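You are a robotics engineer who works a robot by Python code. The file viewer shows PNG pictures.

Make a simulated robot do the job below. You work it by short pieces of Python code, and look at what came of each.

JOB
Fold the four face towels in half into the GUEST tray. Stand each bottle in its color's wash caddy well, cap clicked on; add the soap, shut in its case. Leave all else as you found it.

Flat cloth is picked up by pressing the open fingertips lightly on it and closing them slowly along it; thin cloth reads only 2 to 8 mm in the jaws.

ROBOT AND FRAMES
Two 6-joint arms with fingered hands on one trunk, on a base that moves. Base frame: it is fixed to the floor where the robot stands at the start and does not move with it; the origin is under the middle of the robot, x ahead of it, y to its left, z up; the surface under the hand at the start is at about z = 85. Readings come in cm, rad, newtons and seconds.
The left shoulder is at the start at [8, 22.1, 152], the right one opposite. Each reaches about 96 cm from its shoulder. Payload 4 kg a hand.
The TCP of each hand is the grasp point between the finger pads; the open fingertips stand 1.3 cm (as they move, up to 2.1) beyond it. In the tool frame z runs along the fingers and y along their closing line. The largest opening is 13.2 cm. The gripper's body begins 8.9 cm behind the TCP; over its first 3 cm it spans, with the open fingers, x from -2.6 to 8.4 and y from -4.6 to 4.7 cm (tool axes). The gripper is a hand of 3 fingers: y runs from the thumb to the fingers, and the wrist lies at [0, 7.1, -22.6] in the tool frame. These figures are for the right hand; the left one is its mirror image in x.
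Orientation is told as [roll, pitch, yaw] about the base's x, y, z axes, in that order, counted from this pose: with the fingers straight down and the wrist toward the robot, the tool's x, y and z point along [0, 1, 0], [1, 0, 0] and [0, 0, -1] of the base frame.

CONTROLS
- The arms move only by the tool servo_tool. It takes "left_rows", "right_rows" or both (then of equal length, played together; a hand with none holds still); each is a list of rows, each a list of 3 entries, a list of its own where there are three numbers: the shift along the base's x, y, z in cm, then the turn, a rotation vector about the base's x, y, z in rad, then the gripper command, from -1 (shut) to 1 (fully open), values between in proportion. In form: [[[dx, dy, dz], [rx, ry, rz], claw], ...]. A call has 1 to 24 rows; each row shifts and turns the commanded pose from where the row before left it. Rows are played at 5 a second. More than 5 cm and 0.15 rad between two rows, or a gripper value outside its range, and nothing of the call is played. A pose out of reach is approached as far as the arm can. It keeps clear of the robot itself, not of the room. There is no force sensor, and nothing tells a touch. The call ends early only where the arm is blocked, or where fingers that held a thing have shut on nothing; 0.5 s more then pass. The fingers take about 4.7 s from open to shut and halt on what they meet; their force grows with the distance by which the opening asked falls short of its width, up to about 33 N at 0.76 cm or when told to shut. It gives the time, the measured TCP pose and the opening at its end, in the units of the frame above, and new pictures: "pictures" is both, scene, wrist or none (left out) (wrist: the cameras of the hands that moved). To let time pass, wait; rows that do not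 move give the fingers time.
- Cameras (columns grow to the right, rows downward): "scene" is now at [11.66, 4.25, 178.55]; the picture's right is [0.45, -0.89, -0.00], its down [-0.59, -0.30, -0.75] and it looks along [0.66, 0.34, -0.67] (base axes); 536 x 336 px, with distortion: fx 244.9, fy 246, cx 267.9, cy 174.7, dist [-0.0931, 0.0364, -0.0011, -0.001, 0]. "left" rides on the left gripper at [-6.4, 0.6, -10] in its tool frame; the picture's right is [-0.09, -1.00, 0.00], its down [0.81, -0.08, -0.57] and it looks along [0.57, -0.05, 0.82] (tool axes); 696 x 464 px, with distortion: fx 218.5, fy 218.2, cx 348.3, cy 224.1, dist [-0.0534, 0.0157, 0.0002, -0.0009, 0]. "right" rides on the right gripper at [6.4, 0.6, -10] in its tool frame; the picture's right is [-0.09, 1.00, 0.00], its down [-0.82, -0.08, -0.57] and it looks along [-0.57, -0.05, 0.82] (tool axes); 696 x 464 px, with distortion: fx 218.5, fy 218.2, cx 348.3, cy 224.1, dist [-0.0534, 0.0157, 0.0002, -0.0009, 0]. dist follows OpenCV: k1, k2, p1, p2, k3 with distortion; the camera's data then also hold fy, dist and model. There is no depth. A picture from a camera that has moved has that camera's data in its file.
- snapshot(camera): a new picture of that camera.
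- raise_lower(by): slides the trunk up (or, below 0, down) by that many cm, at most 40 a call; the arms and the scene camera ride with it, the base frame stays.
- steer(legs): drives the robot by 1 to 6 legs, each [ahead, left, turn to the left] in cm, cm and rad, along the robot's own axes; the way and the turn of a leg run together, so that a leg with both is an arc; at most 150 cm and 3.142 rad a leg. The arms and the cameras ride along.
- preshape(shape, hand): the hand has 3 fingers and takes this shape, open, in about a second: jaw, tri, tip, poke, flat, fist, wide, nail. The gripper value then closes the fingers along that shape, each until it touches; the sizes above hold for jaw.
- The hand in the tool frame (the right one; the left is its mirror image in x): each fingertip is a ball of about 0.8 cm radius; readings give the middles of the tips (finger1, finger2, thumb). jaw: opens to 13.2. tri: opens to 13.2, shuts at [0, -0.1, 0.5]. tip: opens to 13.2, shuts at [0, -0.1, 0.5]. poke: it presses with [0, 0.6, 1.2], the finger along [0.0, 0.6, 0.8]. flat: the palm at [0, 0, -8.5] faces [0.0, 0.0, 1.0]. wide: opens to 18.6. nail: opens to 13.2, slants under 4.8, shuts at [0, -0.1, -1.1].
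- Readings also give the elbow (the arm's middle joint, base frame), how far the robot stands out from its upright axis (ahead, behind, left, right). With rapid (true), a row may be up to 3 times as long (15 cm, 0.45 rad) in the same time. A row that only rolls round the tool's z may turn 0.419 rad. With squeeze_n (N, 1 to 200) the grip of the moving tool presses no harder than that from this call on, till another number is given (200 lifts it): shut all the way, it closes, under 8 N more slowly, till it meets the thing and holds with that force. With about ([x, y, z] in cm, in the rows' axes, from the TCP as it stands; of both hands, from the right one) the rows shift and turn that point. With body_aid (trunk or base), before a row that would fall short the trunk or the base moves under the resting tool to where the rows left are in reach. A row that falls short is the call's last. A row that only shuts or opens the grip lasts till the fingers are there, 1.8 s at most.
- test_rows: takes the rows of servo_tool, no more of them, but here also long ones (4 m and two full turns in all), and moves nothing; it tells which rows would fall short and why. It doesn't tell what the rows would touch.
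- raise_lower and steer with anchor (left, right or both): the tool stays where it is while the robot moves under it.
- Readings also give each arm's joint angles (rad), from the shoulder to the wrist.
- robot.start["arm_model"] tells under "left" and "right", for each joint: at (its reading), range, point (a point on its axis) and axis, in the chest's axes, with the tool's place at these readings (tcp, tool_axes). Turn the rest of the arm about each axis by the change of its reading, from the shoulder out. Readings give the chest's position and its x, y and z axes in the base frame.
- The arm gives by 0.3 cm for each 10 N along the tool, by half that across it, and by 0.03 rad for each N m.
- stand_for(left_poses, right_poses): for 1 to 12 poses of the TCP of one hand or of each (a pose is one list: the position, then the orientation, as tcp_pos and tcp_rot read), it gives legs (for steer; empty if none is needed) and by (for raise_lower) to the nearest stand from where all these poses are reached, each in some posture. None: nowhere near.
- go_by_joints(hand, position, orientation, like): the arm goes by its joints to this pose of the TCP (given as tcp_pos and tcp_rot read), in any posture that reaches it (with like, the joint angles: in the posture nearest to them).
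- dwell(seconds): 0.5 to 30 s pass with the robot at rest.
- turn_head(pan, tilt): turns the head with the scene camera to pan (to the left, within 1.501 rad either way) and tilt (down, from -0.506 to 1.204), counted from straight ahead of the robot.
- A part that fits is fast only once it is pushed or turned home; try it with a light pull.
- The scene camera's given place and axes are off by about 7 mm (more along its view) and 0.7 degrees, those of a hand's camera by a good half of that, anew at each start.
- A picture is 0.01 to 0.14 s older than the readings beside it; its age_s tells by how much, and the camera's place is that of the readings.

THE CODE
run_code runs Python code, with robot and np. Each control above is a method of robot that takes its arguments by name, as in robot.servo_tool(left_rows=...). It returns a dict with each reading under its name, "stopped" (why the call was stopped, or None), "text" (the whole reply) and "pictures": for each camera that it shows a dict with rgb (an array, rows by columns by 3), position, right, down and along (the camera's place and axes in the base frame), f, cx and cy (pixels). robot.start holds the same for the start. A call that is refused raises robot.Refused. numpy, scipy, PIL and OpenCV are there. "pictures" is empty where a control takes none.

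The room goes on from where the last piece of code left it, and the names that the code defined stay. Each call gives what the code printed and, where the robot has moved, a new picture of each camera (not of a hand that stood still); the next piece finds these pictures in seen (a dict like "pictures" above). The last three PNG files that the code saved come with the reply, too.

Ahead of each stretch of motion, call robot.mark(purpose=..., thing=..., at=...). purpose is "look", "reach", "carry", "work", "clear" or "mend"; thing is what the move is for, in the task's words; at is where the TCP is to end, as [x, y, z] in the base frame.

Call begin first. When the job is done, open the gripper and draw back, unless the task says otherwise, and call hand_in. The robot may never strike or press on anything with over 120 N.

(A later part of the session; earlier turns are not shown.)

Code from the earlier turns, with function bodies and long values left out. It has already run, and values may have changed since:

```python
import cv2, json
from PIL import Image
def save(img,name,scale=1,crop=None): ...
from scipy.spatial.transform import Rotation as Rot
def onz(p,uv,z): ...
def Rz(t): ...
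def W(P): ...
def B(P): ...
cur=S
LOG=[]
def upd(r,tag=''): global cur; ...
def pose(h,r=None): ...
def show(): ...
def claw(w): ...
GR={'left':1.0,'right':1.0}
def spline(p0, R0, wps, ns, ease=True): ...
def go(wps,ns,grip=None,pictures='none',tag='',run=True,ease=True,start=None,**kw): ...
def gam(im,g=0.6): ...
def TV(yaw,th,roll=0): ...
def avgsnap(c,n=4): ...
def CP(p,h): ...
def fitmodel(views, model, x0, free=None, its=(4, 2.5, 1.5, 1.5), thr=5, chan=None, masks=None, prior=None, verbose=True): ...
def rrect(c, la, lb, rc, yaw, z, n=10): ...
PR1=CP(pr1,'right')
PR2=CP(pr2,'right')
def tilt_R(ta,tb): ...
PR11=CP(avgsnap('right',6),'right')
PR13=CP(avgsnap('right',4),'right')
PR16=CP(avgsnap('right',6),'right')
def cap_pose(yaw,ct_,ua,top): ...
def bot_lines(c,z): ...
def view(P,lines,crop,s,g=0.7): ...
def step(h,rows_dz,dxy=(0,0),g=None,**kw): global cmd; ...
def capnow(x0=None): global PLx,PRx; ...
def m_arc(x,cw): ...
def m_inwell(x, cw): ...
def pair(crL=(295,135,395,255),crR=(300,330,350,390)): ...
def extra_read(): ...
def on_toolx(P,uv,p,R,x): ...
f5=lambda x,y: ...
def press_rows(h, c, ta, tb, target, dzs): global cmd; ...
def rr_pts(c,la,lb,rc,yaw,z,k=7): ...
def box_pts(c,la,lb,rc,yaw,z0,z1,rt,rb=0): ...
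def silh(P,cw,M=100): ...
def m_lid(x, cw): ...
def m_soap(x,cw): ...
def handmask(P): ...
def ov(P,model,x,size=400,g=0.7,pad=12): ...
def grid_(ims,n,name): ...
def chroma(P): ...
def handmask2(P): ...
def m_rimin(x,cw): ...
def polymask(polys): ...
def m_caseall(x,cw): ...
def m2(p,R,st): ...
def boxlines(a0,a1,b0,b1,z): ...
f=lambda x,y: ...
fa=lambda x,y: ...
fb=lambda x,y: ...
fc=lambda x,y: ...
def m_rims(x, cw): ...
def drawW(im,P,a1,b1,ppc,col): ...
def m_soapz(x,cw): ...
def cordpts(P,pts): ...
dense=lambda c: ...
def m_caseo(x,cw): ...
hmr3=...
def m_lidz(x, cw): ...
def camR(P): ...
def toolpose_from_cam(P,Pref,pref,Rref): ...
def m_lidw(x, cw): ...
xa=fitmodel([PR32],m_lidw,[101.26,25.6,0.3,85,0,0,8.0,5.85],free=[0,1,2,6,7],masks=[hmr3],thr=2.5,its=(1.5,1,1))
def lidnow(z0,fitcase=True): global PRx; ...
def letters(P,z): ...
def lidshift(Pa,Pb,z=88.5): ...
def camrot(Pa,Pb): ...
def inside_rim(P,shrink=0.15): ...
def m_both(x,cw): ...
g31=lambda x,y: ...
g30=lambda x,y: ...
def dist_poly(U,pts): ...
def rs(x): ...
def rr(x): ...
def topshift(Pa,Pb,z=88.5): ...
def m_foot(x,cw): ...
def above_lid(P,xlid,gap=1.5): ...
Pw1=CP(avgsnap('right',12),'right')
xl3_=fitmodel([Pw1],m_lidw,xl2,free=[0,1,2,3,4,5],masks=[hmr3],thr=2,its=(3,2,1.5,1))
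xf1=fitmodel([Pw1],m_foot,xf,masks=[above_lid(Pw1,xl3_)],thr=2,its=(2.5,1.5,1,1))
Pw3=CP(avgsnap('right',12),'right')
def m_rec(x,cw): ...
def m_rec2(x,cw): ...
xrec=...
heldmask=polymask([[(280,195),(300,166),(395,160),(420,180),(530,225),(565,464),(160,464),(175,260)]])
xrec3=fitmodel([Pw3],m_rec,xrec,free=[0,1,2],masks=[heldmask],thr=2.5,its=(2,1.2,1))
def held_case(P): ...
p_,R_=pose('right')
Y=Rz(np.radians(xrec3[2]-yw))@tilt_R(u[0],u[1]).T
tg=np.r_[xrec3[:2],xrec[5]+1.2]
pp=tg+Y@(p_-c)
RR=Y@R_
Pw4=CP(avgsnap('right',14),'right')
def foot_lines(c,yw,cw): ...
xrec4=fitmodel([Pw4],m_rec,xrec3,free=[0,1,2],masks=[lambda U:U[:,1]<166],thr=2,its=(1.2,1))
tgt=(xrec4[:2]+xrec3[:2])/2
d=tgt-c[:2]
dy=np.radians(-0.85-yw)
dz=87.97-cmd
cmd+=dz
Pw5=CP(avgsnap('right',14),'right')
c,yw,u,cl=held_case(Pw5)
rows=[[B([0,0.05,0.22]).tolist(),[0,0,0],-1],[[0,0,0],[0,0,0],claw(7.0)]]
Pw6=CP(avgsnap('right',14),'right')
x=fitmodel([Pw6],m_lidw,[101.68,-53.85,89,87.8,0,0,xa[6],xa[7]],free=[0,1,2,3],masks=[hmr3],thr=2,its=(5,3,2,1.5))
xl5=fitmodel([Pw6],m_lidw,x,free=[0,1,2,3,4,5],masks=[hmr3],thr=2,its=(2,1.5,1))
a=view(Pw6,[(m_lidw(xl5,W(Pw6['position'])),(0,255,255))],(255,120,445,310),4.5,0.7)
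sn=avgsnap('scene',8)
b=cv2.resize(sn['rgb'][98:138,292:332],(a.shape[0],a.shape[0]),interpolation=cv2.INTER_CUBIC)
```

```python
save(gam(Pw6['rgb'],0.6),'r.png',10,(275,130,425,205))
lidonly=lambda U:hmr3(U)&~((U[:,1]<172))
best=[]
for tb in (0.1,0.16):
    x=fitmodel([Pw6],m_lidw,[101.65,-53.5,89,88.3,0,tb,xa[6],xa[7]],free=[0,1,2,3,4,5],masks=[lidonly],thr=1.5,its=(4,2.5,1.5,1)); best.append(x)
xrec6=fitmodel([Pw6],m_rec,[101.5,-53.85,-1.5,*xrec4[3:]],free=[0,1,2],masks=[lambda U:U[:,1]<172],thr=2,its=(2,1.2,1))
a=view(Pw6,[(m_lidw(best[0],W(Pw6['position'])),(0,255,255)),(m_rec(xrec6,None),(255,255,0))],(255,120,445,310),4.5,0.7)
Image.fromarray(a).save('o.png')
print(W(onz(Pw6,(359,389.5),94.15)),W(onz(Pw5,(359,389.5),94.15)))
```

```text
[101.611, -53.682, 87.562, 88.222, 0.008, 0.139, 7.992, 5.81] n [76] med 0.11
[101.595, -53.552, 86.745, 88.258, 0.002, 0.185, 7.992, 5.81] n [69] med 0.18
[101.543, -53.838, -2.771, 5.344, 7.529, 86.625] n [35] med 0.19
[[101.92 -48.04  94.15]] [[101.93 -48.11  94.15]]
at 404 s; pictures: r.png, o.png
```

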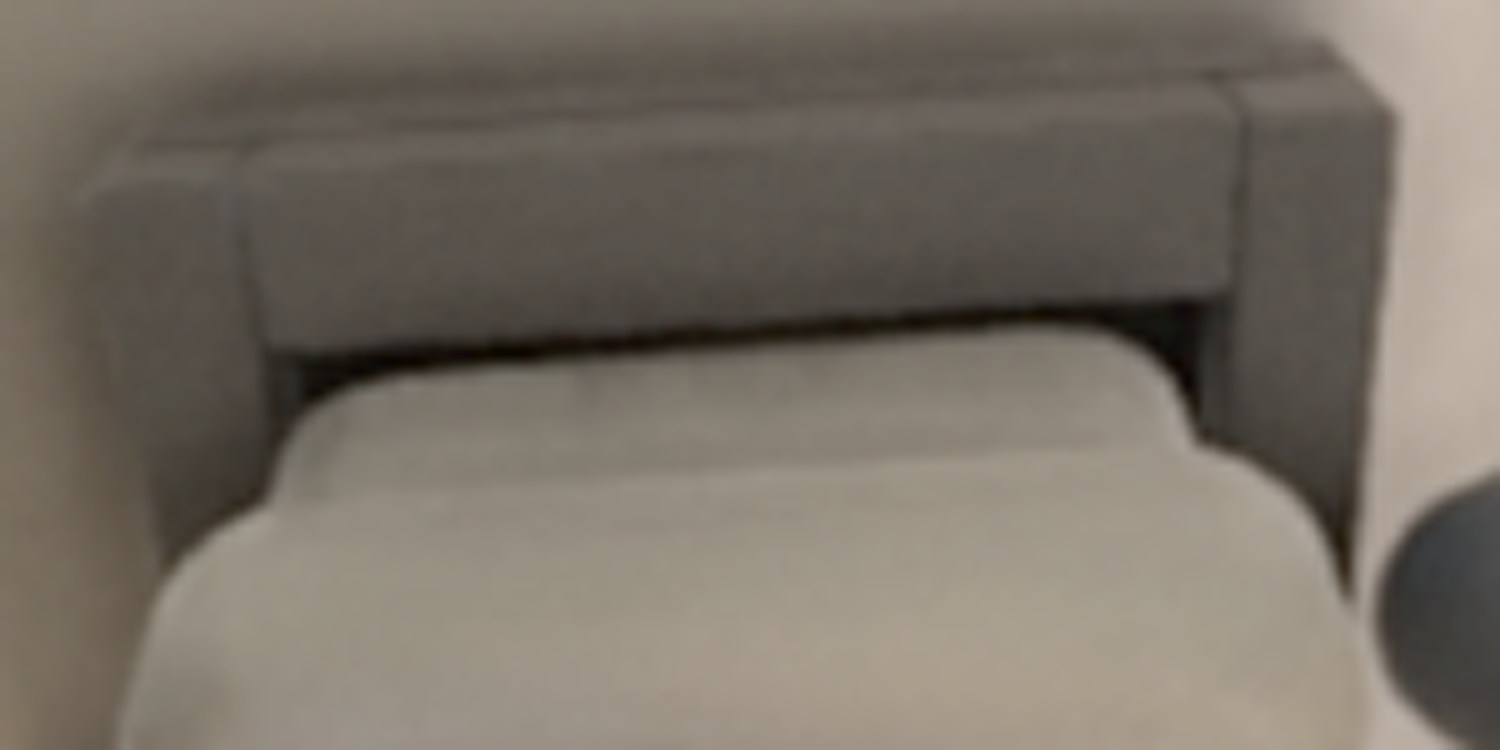

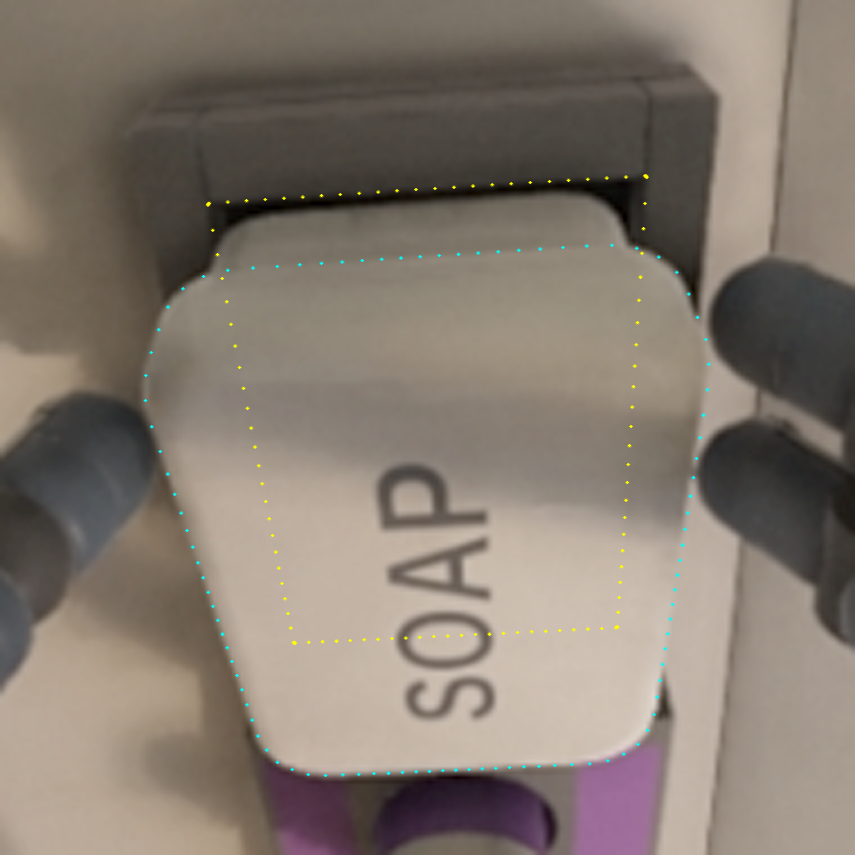

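```python
robot.mark(purpose='mend',thing='soap in its case',at=B([101.62,-54.45,88.8]).tolist())
p_,R_=pose('right'); cmd=89.45
rows=[[B([-0.12,0.0,0.6]).tolist(),[0,0,-0.02],claw(7.0)],[[0,0,float(89.45-88.19-0.6)],[0,0,0],claw(7.0)],[[0,0,0],[0,0,0],claw(7.0)],[[0,0,0],[0,0,0],-1]]
r=upd(robot.servo_tool(right_rows=rows,squeeze_n=6,pictures='none'),'hold lid');GR['right']=-1
if cur['right_gripper_width']>5.9: r=upd(robot.servo_tool(right_rows=[[[0,0,0],[0,0,0],-1]],pictures='none'))
print(pose('right')[0],cur['right_gripper_width'],cur['right_fingertips'])
Pw7=CP(avgsnap('right',10),'right')
if 5.1<cur['right_gripper_width']<5.9:
    rows=[[B([0,0.15,0]).tolist(),[0,0,0],-1],[B([0,0.15,-0.15]).tolist(),[0,0,0],-1],[[0,0,-0.35],[0,0,0],-1],[[0,0,-0.35],[0,0,0],-1]]
    r=upd(robot.servo_tool(right_rows=rows,pictures='none')); cmd-=0.85; print('cmd',cmd,pose('right')[0])
Pw8=CP(avgsnap('right',14),'right')
x=fitmodel([Pw8],m_lidw,[101.6,-53.7,87.8,87.8,0,0,xa[6],xa[7]],free=[0,1,2,3],masks=[hmr3],thr=1.5,its=(3,2,1.5))
xl6=fitmodel([Pw8],m_lidw,x,free=[0,1,2,3,4,5],masks=[hmr3],thr=1.5,its=(2,1.5,1))
a=cv2.resize(gam(Pw7['rgb'],0.7)[120:310,255:445],None,fx=4.2,fy=4.2,interpolation=cv2.INTER_CUBIC)
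b=view(Pw8,[(m_lidw(xl6,W(Pw8['position'])),(0,255,255))],(255,120,445,310),4.2,0.7)
Image.fromarray(np.hstack([a,cv2.resize(b,a.shape[:2])])).save('o.png')
```

```text
[101.64 -54.76  89.38] 5.46 [[1.23, 3.62, 0.53], [-1.24, 3.7, 0.51], [0.04, -3.56, 0.44]]
cmd 88.60000000000001 [101.61 -54.65  88.73]
[101.594, -53.54, 87.058, 87.767, 0.0, 0.0, 7.992, 5.81] n [86] med 0.21
[101.6, -53.588, 87.292, 87.844, 0.0, 0.019, 7.992, 5.81] n [79] med 0.15
at 407 s; pictures: scene, right, o.png
```

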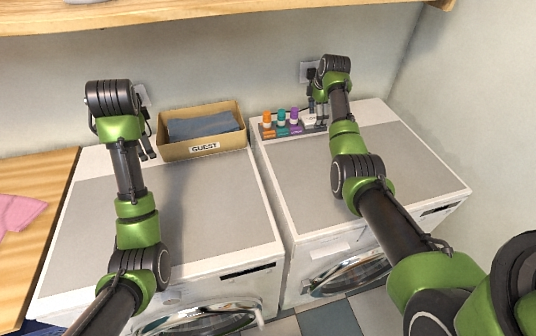

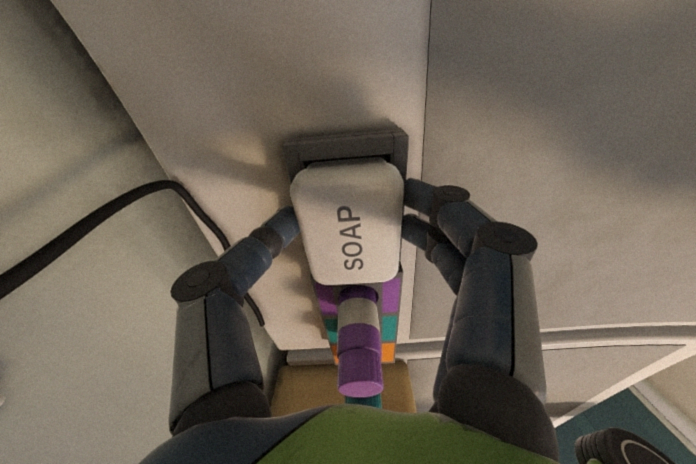

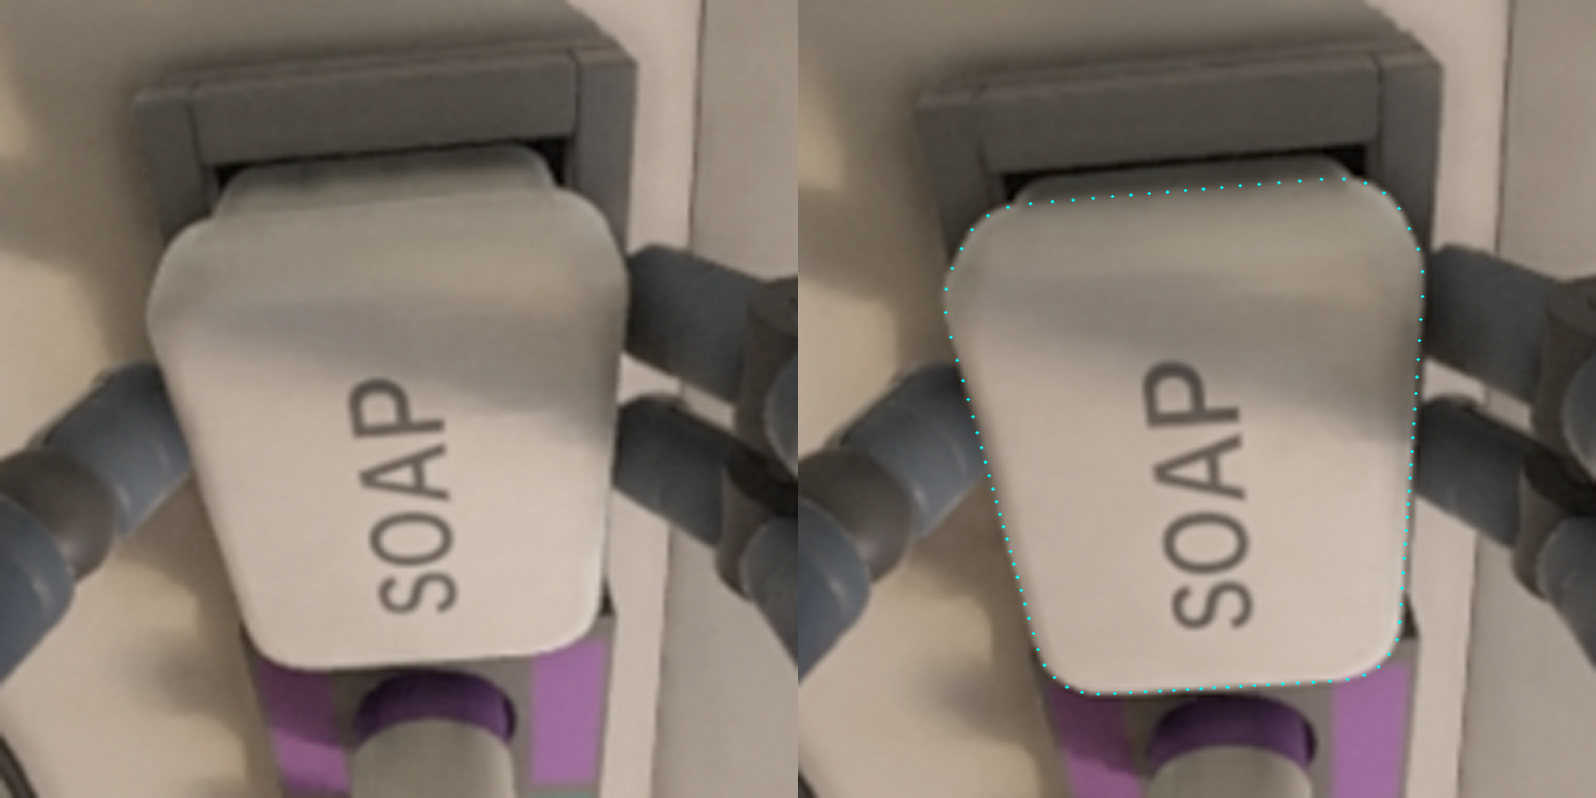

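```python
import inspect
show()
print(GR)
print(pose('right'))
```

```text
t 407.1 stand [ 21.44 -14.43  -0.03 118.29]
left [91.23  1.73 97.46] z [ 0.14  0.02 -0.99] y [-0.98 -0.15 -0.14] w 3.53 q [-0.11  0.74  1.78 -0.22 -1.71 -2.97] tips [[-1.16, 2.49, 0.5], [1.22, 2.5, 0.52], [-0.04, -2.63, 0.34]]
right [101.61 -54.65  88.73] z [-0.01 -0.   -1.  ] y [-1.    0.04  0.01] w 5.46 q [ 0.23  1.04  0.9   0.14 -1.26  2.92] tips [[1.23, 3.62, 0.53], [-1.24, 3.7, 0.51], [0.04, -3.56, 0.44]]
{'left': -0.4696969696969697, 'right': -1}
(array([101.61, -54.65,  88.73]), array([[-0.04, -1.  , -0.01],
       [-1.  ,  0.04, -0.  ],
       [ 0.  ,  0.  , -1.  ]]))
at 407 s; pictures: none, as the robot has not moved
```

```python
robot.mark(purpose='clear',thing='soap in its case',at=B([94,-60,97]).tolist())
GR['right']=claw(7.0)
r=upd(robot.servo_tool(right_rows=[[[0,0,0],[0,0,0],GR['right']]],pictures='wrist'),'open_case')
show()
P=r['pictures']['right']
save(gam(P['rgb'],0.8) if True else P['rgb'],'o1.png',2)
```

```text
t 408.2 stand [ 21.43 -14.43  -0.03 118.29]
left [91.24  1.79 97.47] z [ 0.14  0.02 -0.99] y [-0.98 -0.15 -0.14] w 3.53 q [-0.11  0.75  1.78 -0.22 -1.71 -2.97] tips [[-1.16, 2.49, 0.5], [1.22, 2.5, 0.52], [-0.04, -2.63, 0.34]]
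right [101.63 -54.43  88.57] z [-0.01 -0.   -1.  ] y [-1.    0.04  0.01] w 6.83 q [ 0.23  1.04  0.91  0.14 -1.26  2.92] tips [[1.24, 4.23, 0.46], [-1.25, 4.13, 0.49], [0.02, -4.3, 0.38]]
at 408 s; pictures: scene, right, o1.png
```

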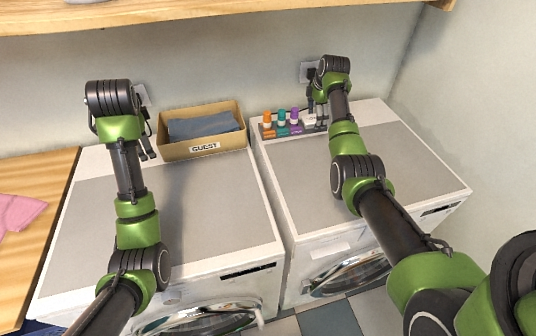

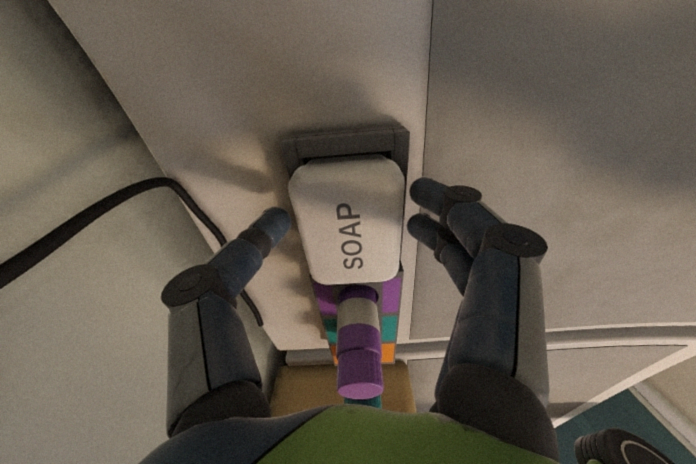

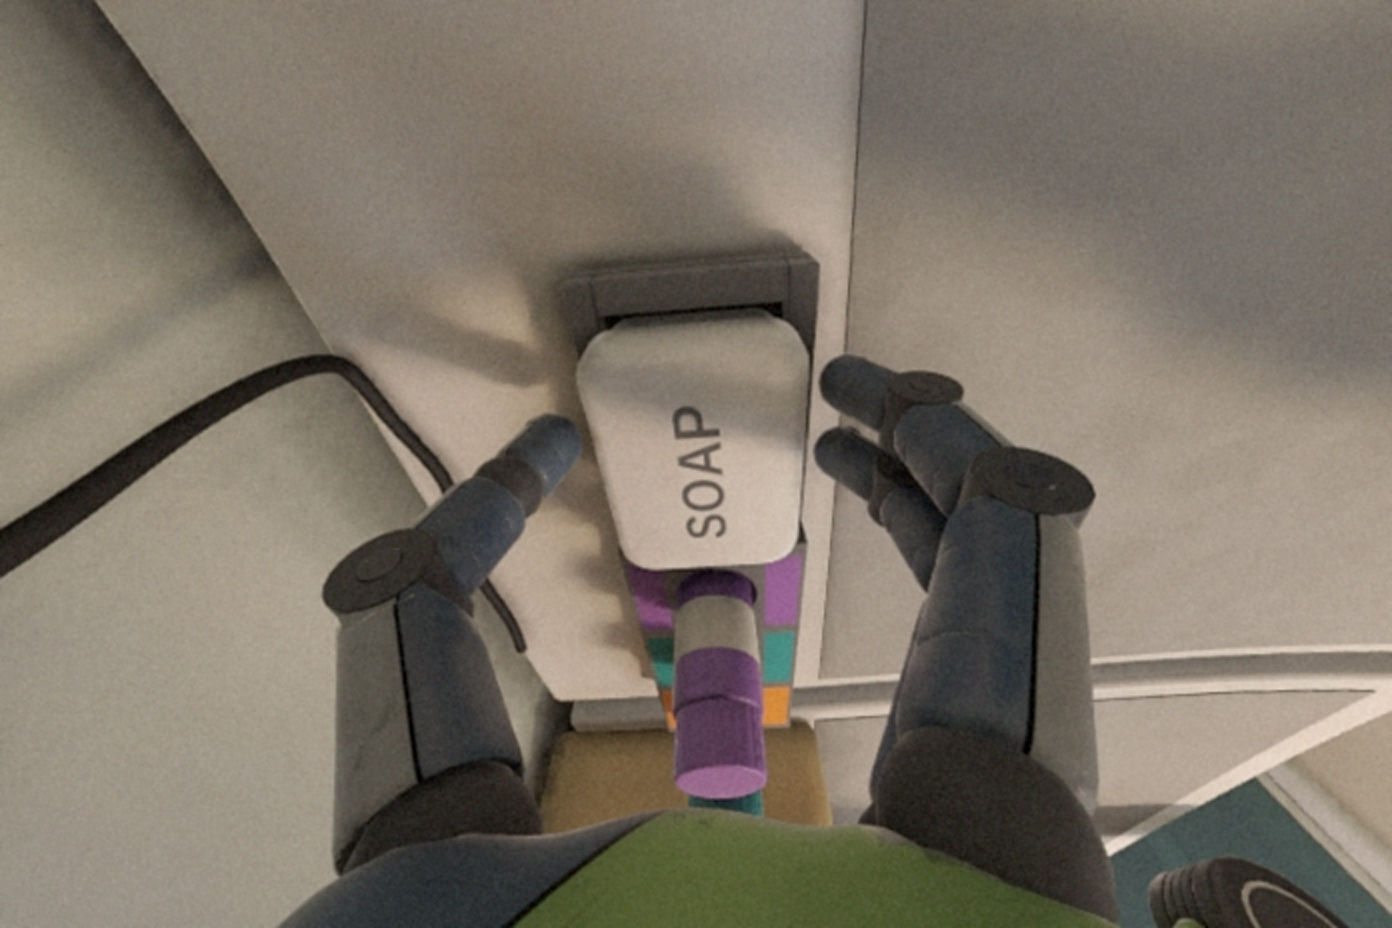

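```python
p0,R0=pose('right')
wps=[(np.array([p0[0],p0[1]-0.1,92.3]),R0),(np.array([100,-56.5,95.3]),TV(-1,2)),(np.array([93,-60,97]),TV(2,6))]
rows=go({'right':wps},[3,2,4],run=False)
print(np.round([r_[0] for r_ in rows['right']],2))
path=spline(p0,R0,wps,[3,2,4],True)
for p,R in path: print(p.round(2))
```

```text
right ik err 0.00 margins [1.48 1.07 0.85 2.55 0.43 0.07] shelf-wrist 9.1 forearm-counter 13.4 max dq 0.13
not run, ok = True
[[ 0.   -0.01  0.66]
 [ 0.01 -0.03  1.49]
 [ 0.02 -0.05  1.58]
 [-0.18 -0.93  1.67]
 [-0.49 -1.54  1.33]
 [-1.1  -1.67  0.66]
 [-1.66 -2.01  0.54]
 [-1.51 -1.68  0.36]
 [-0.66 -0.71  0.13]]
[101.63 -54.44  89.23]
[101.63 -54.47  90.72]
[101.63 -54.53  92.3 ]
[101.08 -55.3   93.97]
[100.  -56.5  95.3]
[ 98.31 -57.57  95.96]
[ 95.97 -58.72  96.5 ]
[ 93.89 -59.63  96.87]
[ 93. -60.  97.]
at 408 s; pictures: none, as the robot has not moved
```

```python
robot.mark(purpose='clear',thing='soap in its case',at=B([93,-60,97]).tolist())
r=go({'right':wps},[3,2,4],pictures='both',tag='final')
show()
Pr=avgsnap('right',6); Ps=avgsnap('scene',8); Pl=avgsnap('left',6)
save(gam(Pr['rgb'],0.8),'f_r.png',2)
save(Ps['rgb'],'f_s.png',6,(140,70,360,180))
save(gam(Pl['rgb'],0.8),'f_l.png',2)
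```

```text
right ik err 0.00 margins [1.48 1.07 0.85 2.55 0.43 0.07] shelf-wrist 9.1 forearm-counter 13.4 max dq 0.13
t 410.8 stand [ 21.43 -14.43  -0.03 118.29]
left [91.24  1.76 97.47] z [ 0.14  0.02 -0.99] y [-0.98 -0.15 -0.14] w 3.53 q [-0.11  0.75  1.78 -0.22 -1.71 -2.97] tips [[-1.16, 2.49, 0.5], [1.22, 2.5, 0.52], [-0.04, -2.63, 0.34]]
right [ 92.96 -60.03  96.98] z [ 0.11  0.   -0.99] y [-0.99 -0.03 -0.11] w 6.89 q [ 0.38  0.9   1.44  0.31 -1.58  2.83] tips [[1.24, 4.23, 0.46], [-1.25, 4.13, 0.49], [-0.09, -4.45, 0.45]]
at 411 s; pictures: scene, right, f_r.png, f_s.png, f_l.png
```

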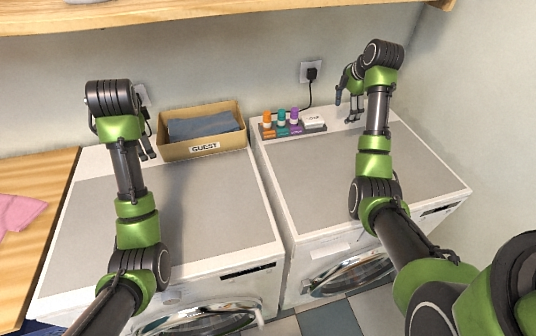

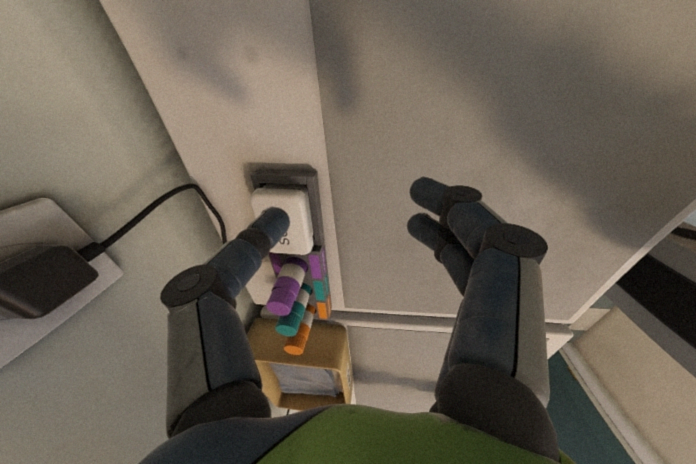

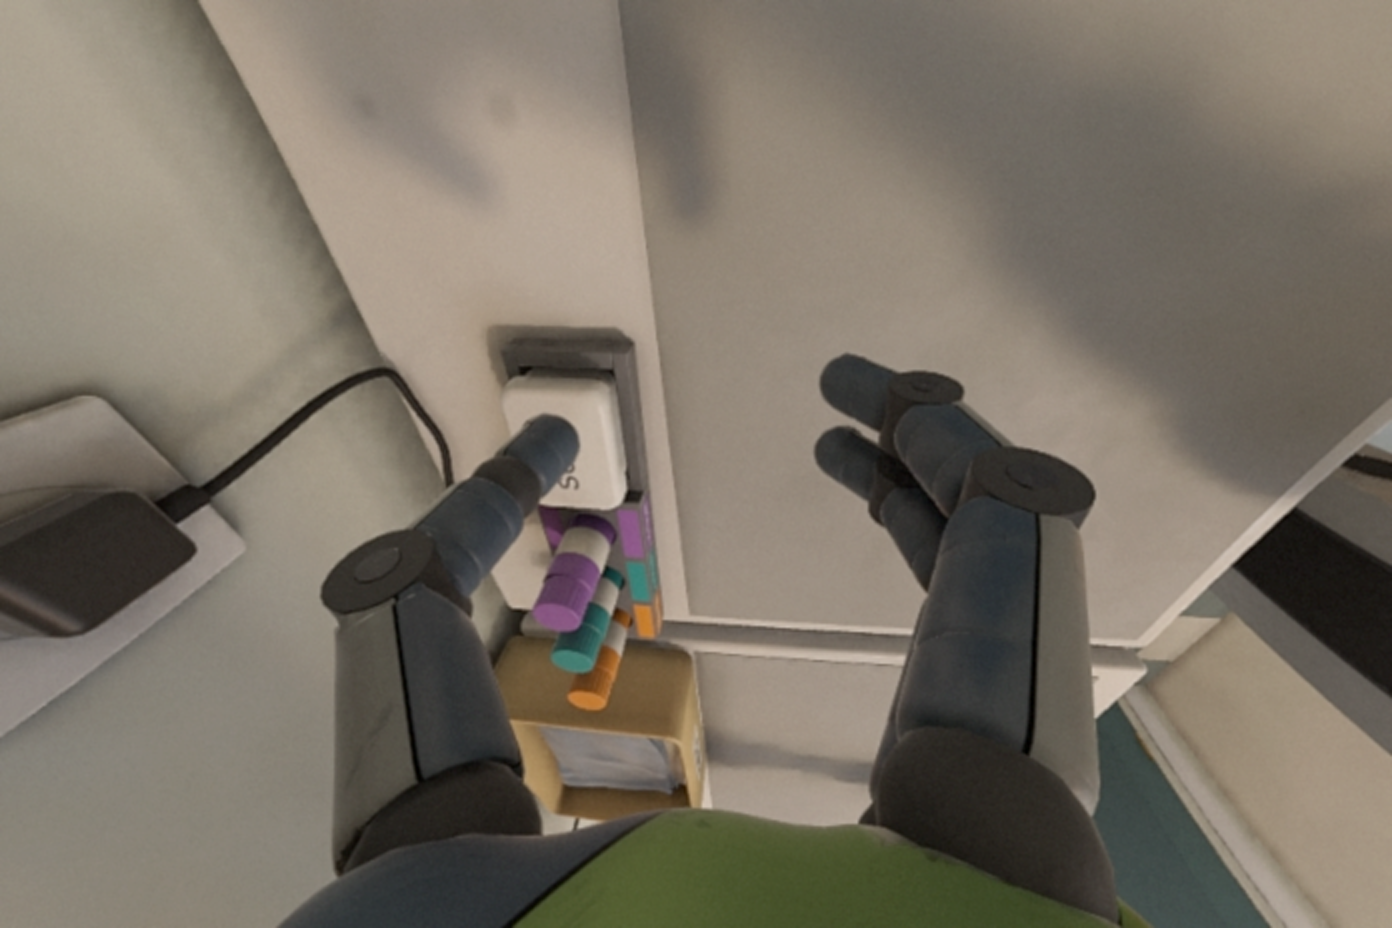

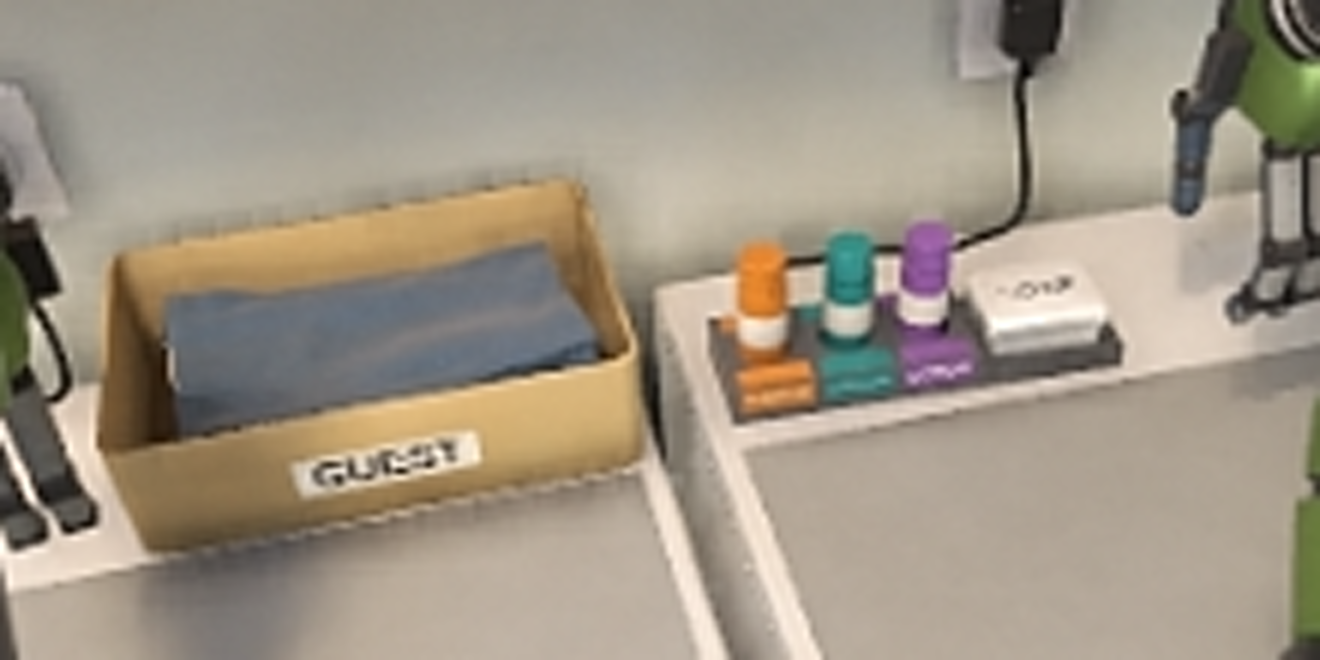

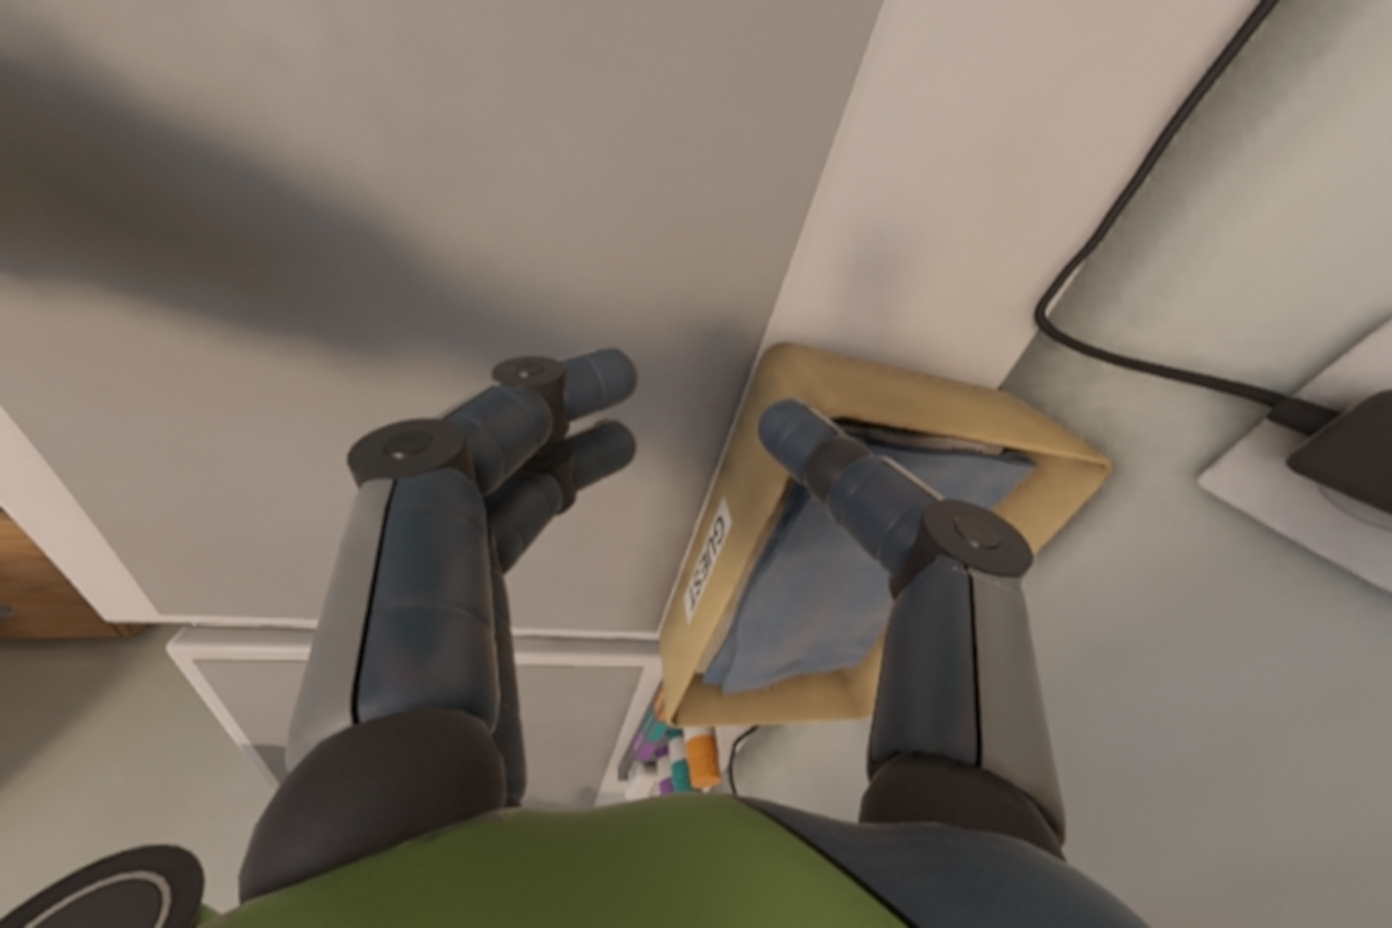

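```python
sc=[l for l in LOG if l['cam']=='scene']
print(len(sc),[(i,l['tag'],l['r'].get('t')) for i,l in enumerate(sc[:10])])
ims=[robot.start['pictures']['scene']['rgb']]+[l['p']['rgb'] for l in sc[:4]]+[Ps['rgb']]
ims=[np.asarray(i).astype(np.uint8) for i in ims]
M=np.vstack([np.hstack(ims[0:2]),np.hstack(ims[2:4]),np.hstack(ims[4:6])])
save(M,'cmp.png',1.5)
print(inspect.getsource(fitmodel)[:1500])
print(xl6)
```

```text
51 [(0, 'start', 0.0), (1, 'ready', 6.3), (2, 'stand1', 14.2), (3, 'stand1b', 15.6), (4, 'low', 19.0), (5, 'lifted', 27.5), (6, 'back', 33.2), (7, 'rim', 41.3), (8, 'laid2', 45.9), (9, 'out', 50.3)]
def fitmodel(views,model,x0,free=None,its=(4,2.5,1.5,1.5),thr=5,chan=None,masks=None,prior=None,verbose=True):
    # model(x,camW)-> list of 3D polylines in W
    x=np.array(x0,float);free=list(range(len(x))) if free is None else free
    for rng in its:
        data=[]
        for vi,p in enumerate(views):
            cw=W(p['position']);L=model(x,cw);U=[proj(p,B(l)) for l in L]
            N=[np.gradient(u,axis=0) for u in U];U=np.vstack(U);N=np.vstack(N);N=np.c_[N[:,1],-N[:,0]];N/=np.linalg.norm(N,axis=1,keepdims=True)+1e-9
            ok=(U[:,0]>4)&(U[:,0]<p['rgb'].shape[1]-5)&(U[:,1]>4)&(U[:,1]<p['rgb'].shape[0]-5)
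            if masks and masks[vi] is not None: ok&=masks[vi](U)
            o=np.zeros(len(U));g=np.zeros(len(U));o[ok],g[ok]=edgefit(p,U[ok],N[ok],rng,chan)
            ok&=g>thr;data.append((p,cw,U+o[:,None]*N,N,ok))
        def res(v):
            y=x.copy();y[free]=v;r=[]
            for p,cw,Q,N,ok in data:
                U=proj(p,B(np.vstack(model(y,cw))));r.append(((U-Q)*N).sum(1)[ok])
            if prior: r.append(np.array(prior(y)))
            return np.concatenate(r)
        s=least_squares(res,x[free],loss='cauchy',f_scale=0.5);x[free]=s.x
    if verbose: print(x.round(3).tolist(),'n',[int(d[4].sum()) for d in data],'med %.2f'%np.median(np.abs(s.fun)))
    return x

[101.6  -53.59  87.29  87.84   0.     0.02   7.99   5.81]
at 411 s; pictures: cmp.png
```

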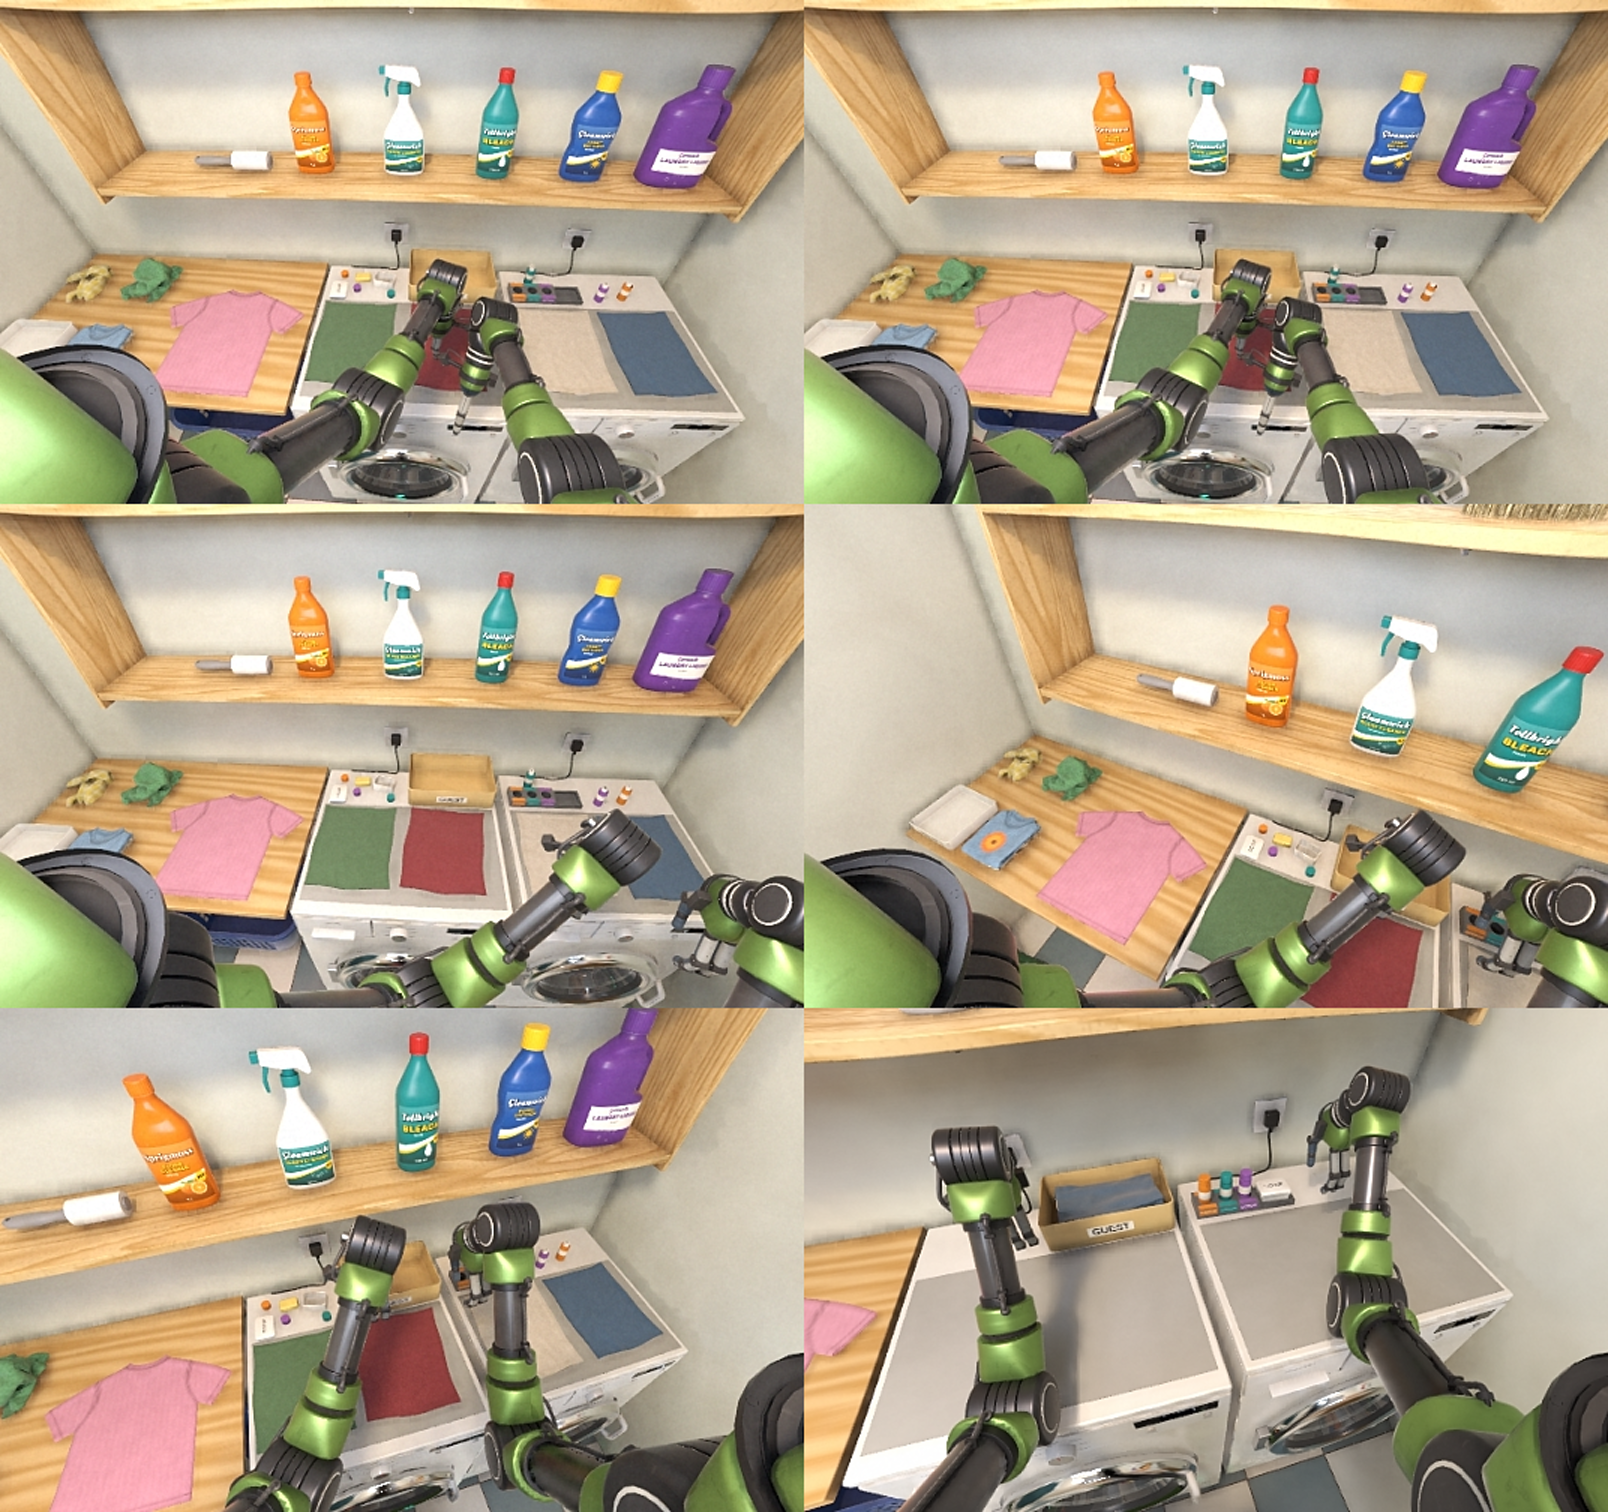

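```python
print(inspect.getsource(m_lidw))
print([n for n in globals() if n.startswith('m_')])
print('xa',xa)
print([(i,l['cam'],l['tag'],l['r'].get('t')) for i,l in enumerate(LOG) if l['r'].get('t',0)>300])
Po=[l for l in LOG if l['tag']=='open_case' and l['cam']=='right'][-1]['p']
Poc=CP(Po,'right') if 'CP' in globals() else Po
x=fitmodel([Poc],m_lidw,xl6,free=[0,1,2,3,4,5],masks=[hmr3],thr=1.5)
save(gam(Pr['rgb'],0.8),'f_r2.png',8,(220,150,350,290))
```

```text
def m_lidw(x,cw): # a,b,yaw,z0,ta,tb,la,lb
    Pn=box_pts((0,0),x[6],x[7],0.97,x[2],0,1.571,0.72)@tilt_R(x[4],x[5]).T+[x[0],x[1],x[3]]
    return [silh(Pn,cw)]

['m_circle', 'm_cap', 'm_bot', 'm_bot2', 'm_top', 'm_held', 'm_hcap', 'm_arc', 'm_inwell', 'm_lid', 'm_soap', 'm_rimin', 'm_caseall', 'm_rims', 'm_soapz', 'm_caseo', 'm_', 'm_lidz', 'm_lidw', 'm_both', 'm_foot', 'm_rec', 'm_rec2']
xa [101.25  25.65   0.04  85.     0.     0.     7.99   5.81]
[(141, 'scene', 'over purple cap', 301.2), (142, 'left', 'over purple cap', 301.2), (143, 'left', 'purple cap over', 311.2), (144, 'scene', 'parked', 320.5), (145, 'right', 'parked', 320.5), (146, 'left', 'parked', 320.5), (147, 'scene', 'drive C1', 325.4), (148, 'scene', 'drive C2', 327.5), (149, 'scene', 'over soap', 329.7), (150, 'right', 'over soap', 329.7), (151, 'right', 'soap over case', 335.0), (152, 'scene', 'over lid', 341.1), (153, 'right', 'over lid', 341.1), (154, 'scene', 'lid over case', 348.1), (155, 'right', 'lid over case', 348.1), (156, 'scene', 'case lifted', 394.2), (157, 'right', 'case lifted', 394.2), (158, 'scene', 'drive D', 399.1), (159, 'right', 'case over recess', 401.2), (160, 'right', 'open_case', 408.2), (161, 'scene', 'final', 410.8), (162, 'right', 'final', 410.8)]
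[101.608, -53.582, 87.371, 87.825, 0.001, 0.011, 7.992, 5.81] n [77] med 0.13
at 411 s; pictures: f_r2.png
```

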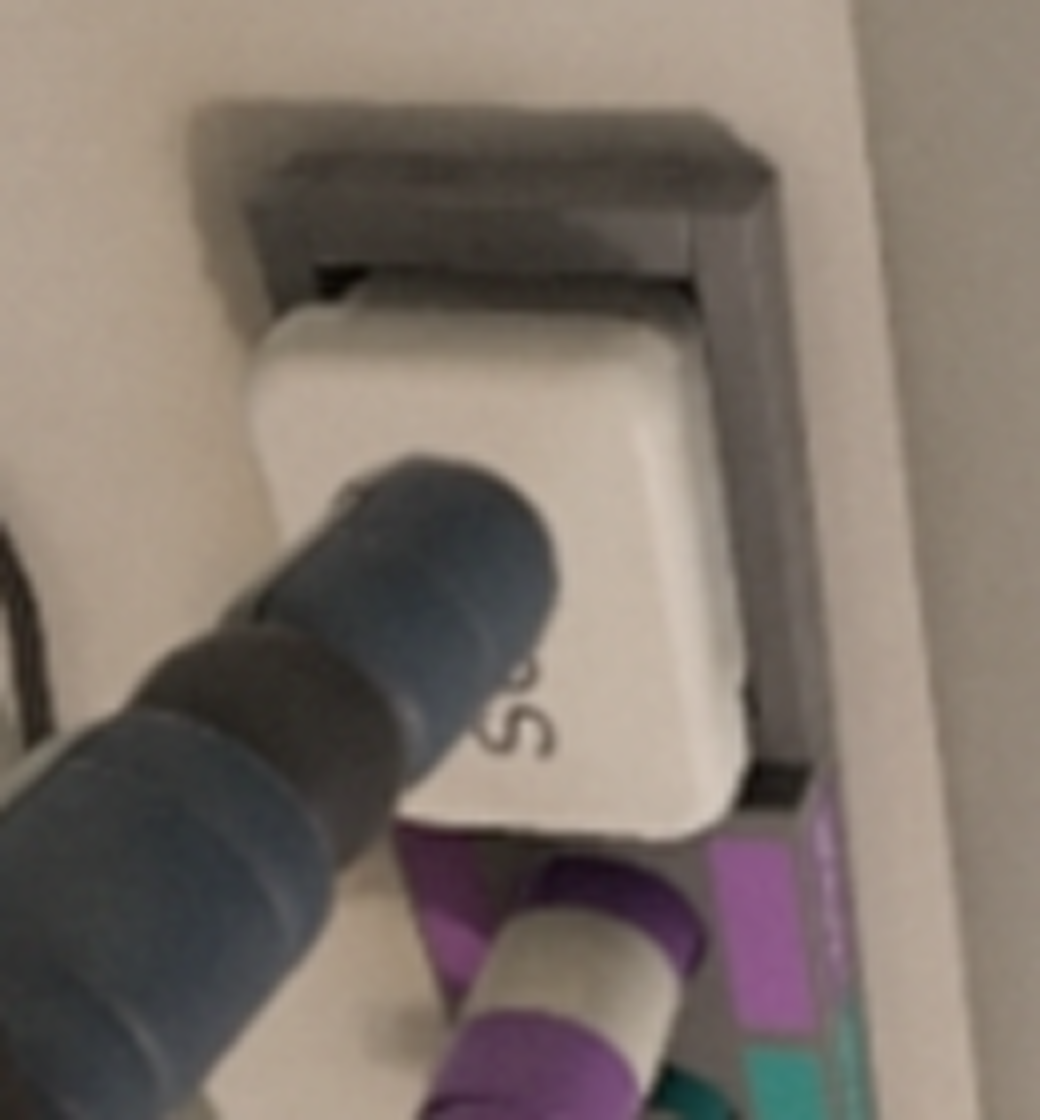

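```python
ims=[gam(LOG[i]['p']['rgb'],0.8)[60:360,170:520] for i in (150,151,153,155,157,159)]
ims=[np.asarray(i).astype(np.uint8) for i in ims]
M=np.vstack([np.hstack(ims[:3]),np.hstack(ims[3:])])
save(M,'lidhist.png',1.8)
```

```text
at 411 s; pictures: lidhist.png
```

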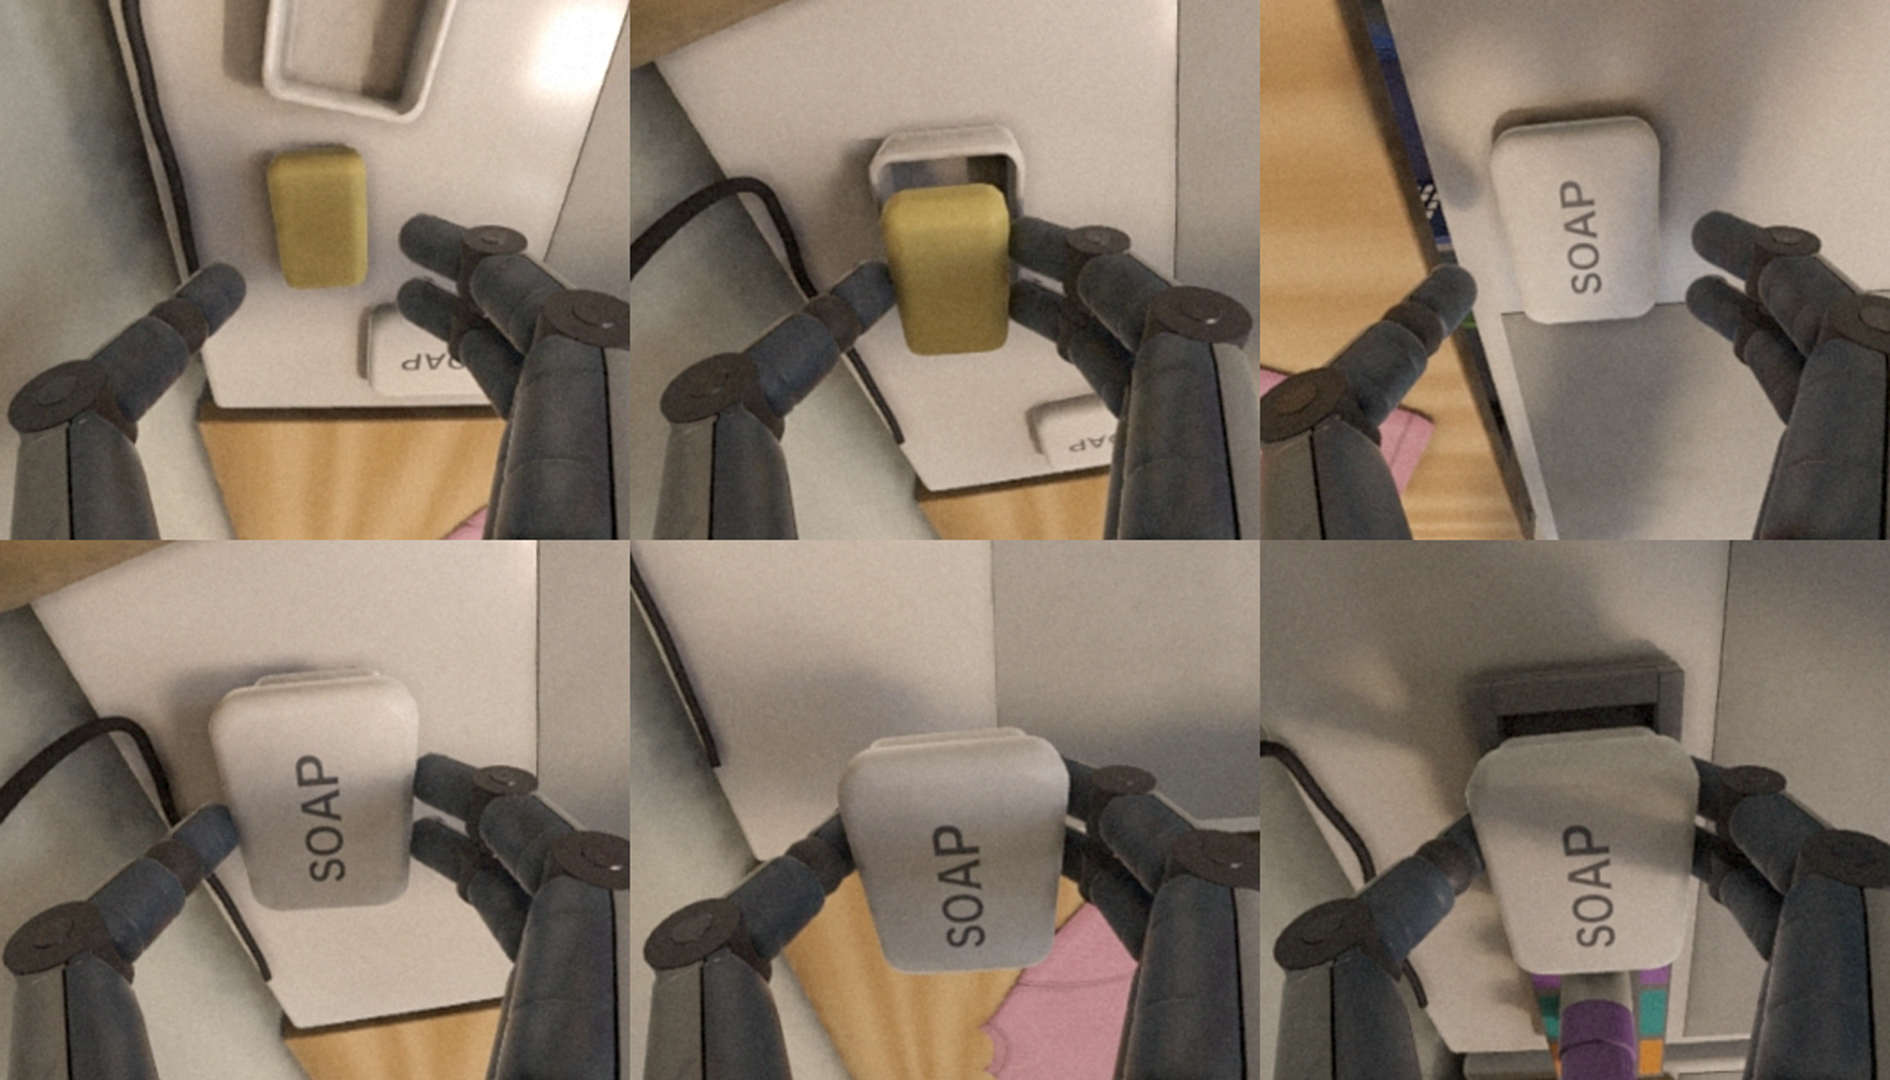

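Request:
hand_in()

```text
Handed in.
```

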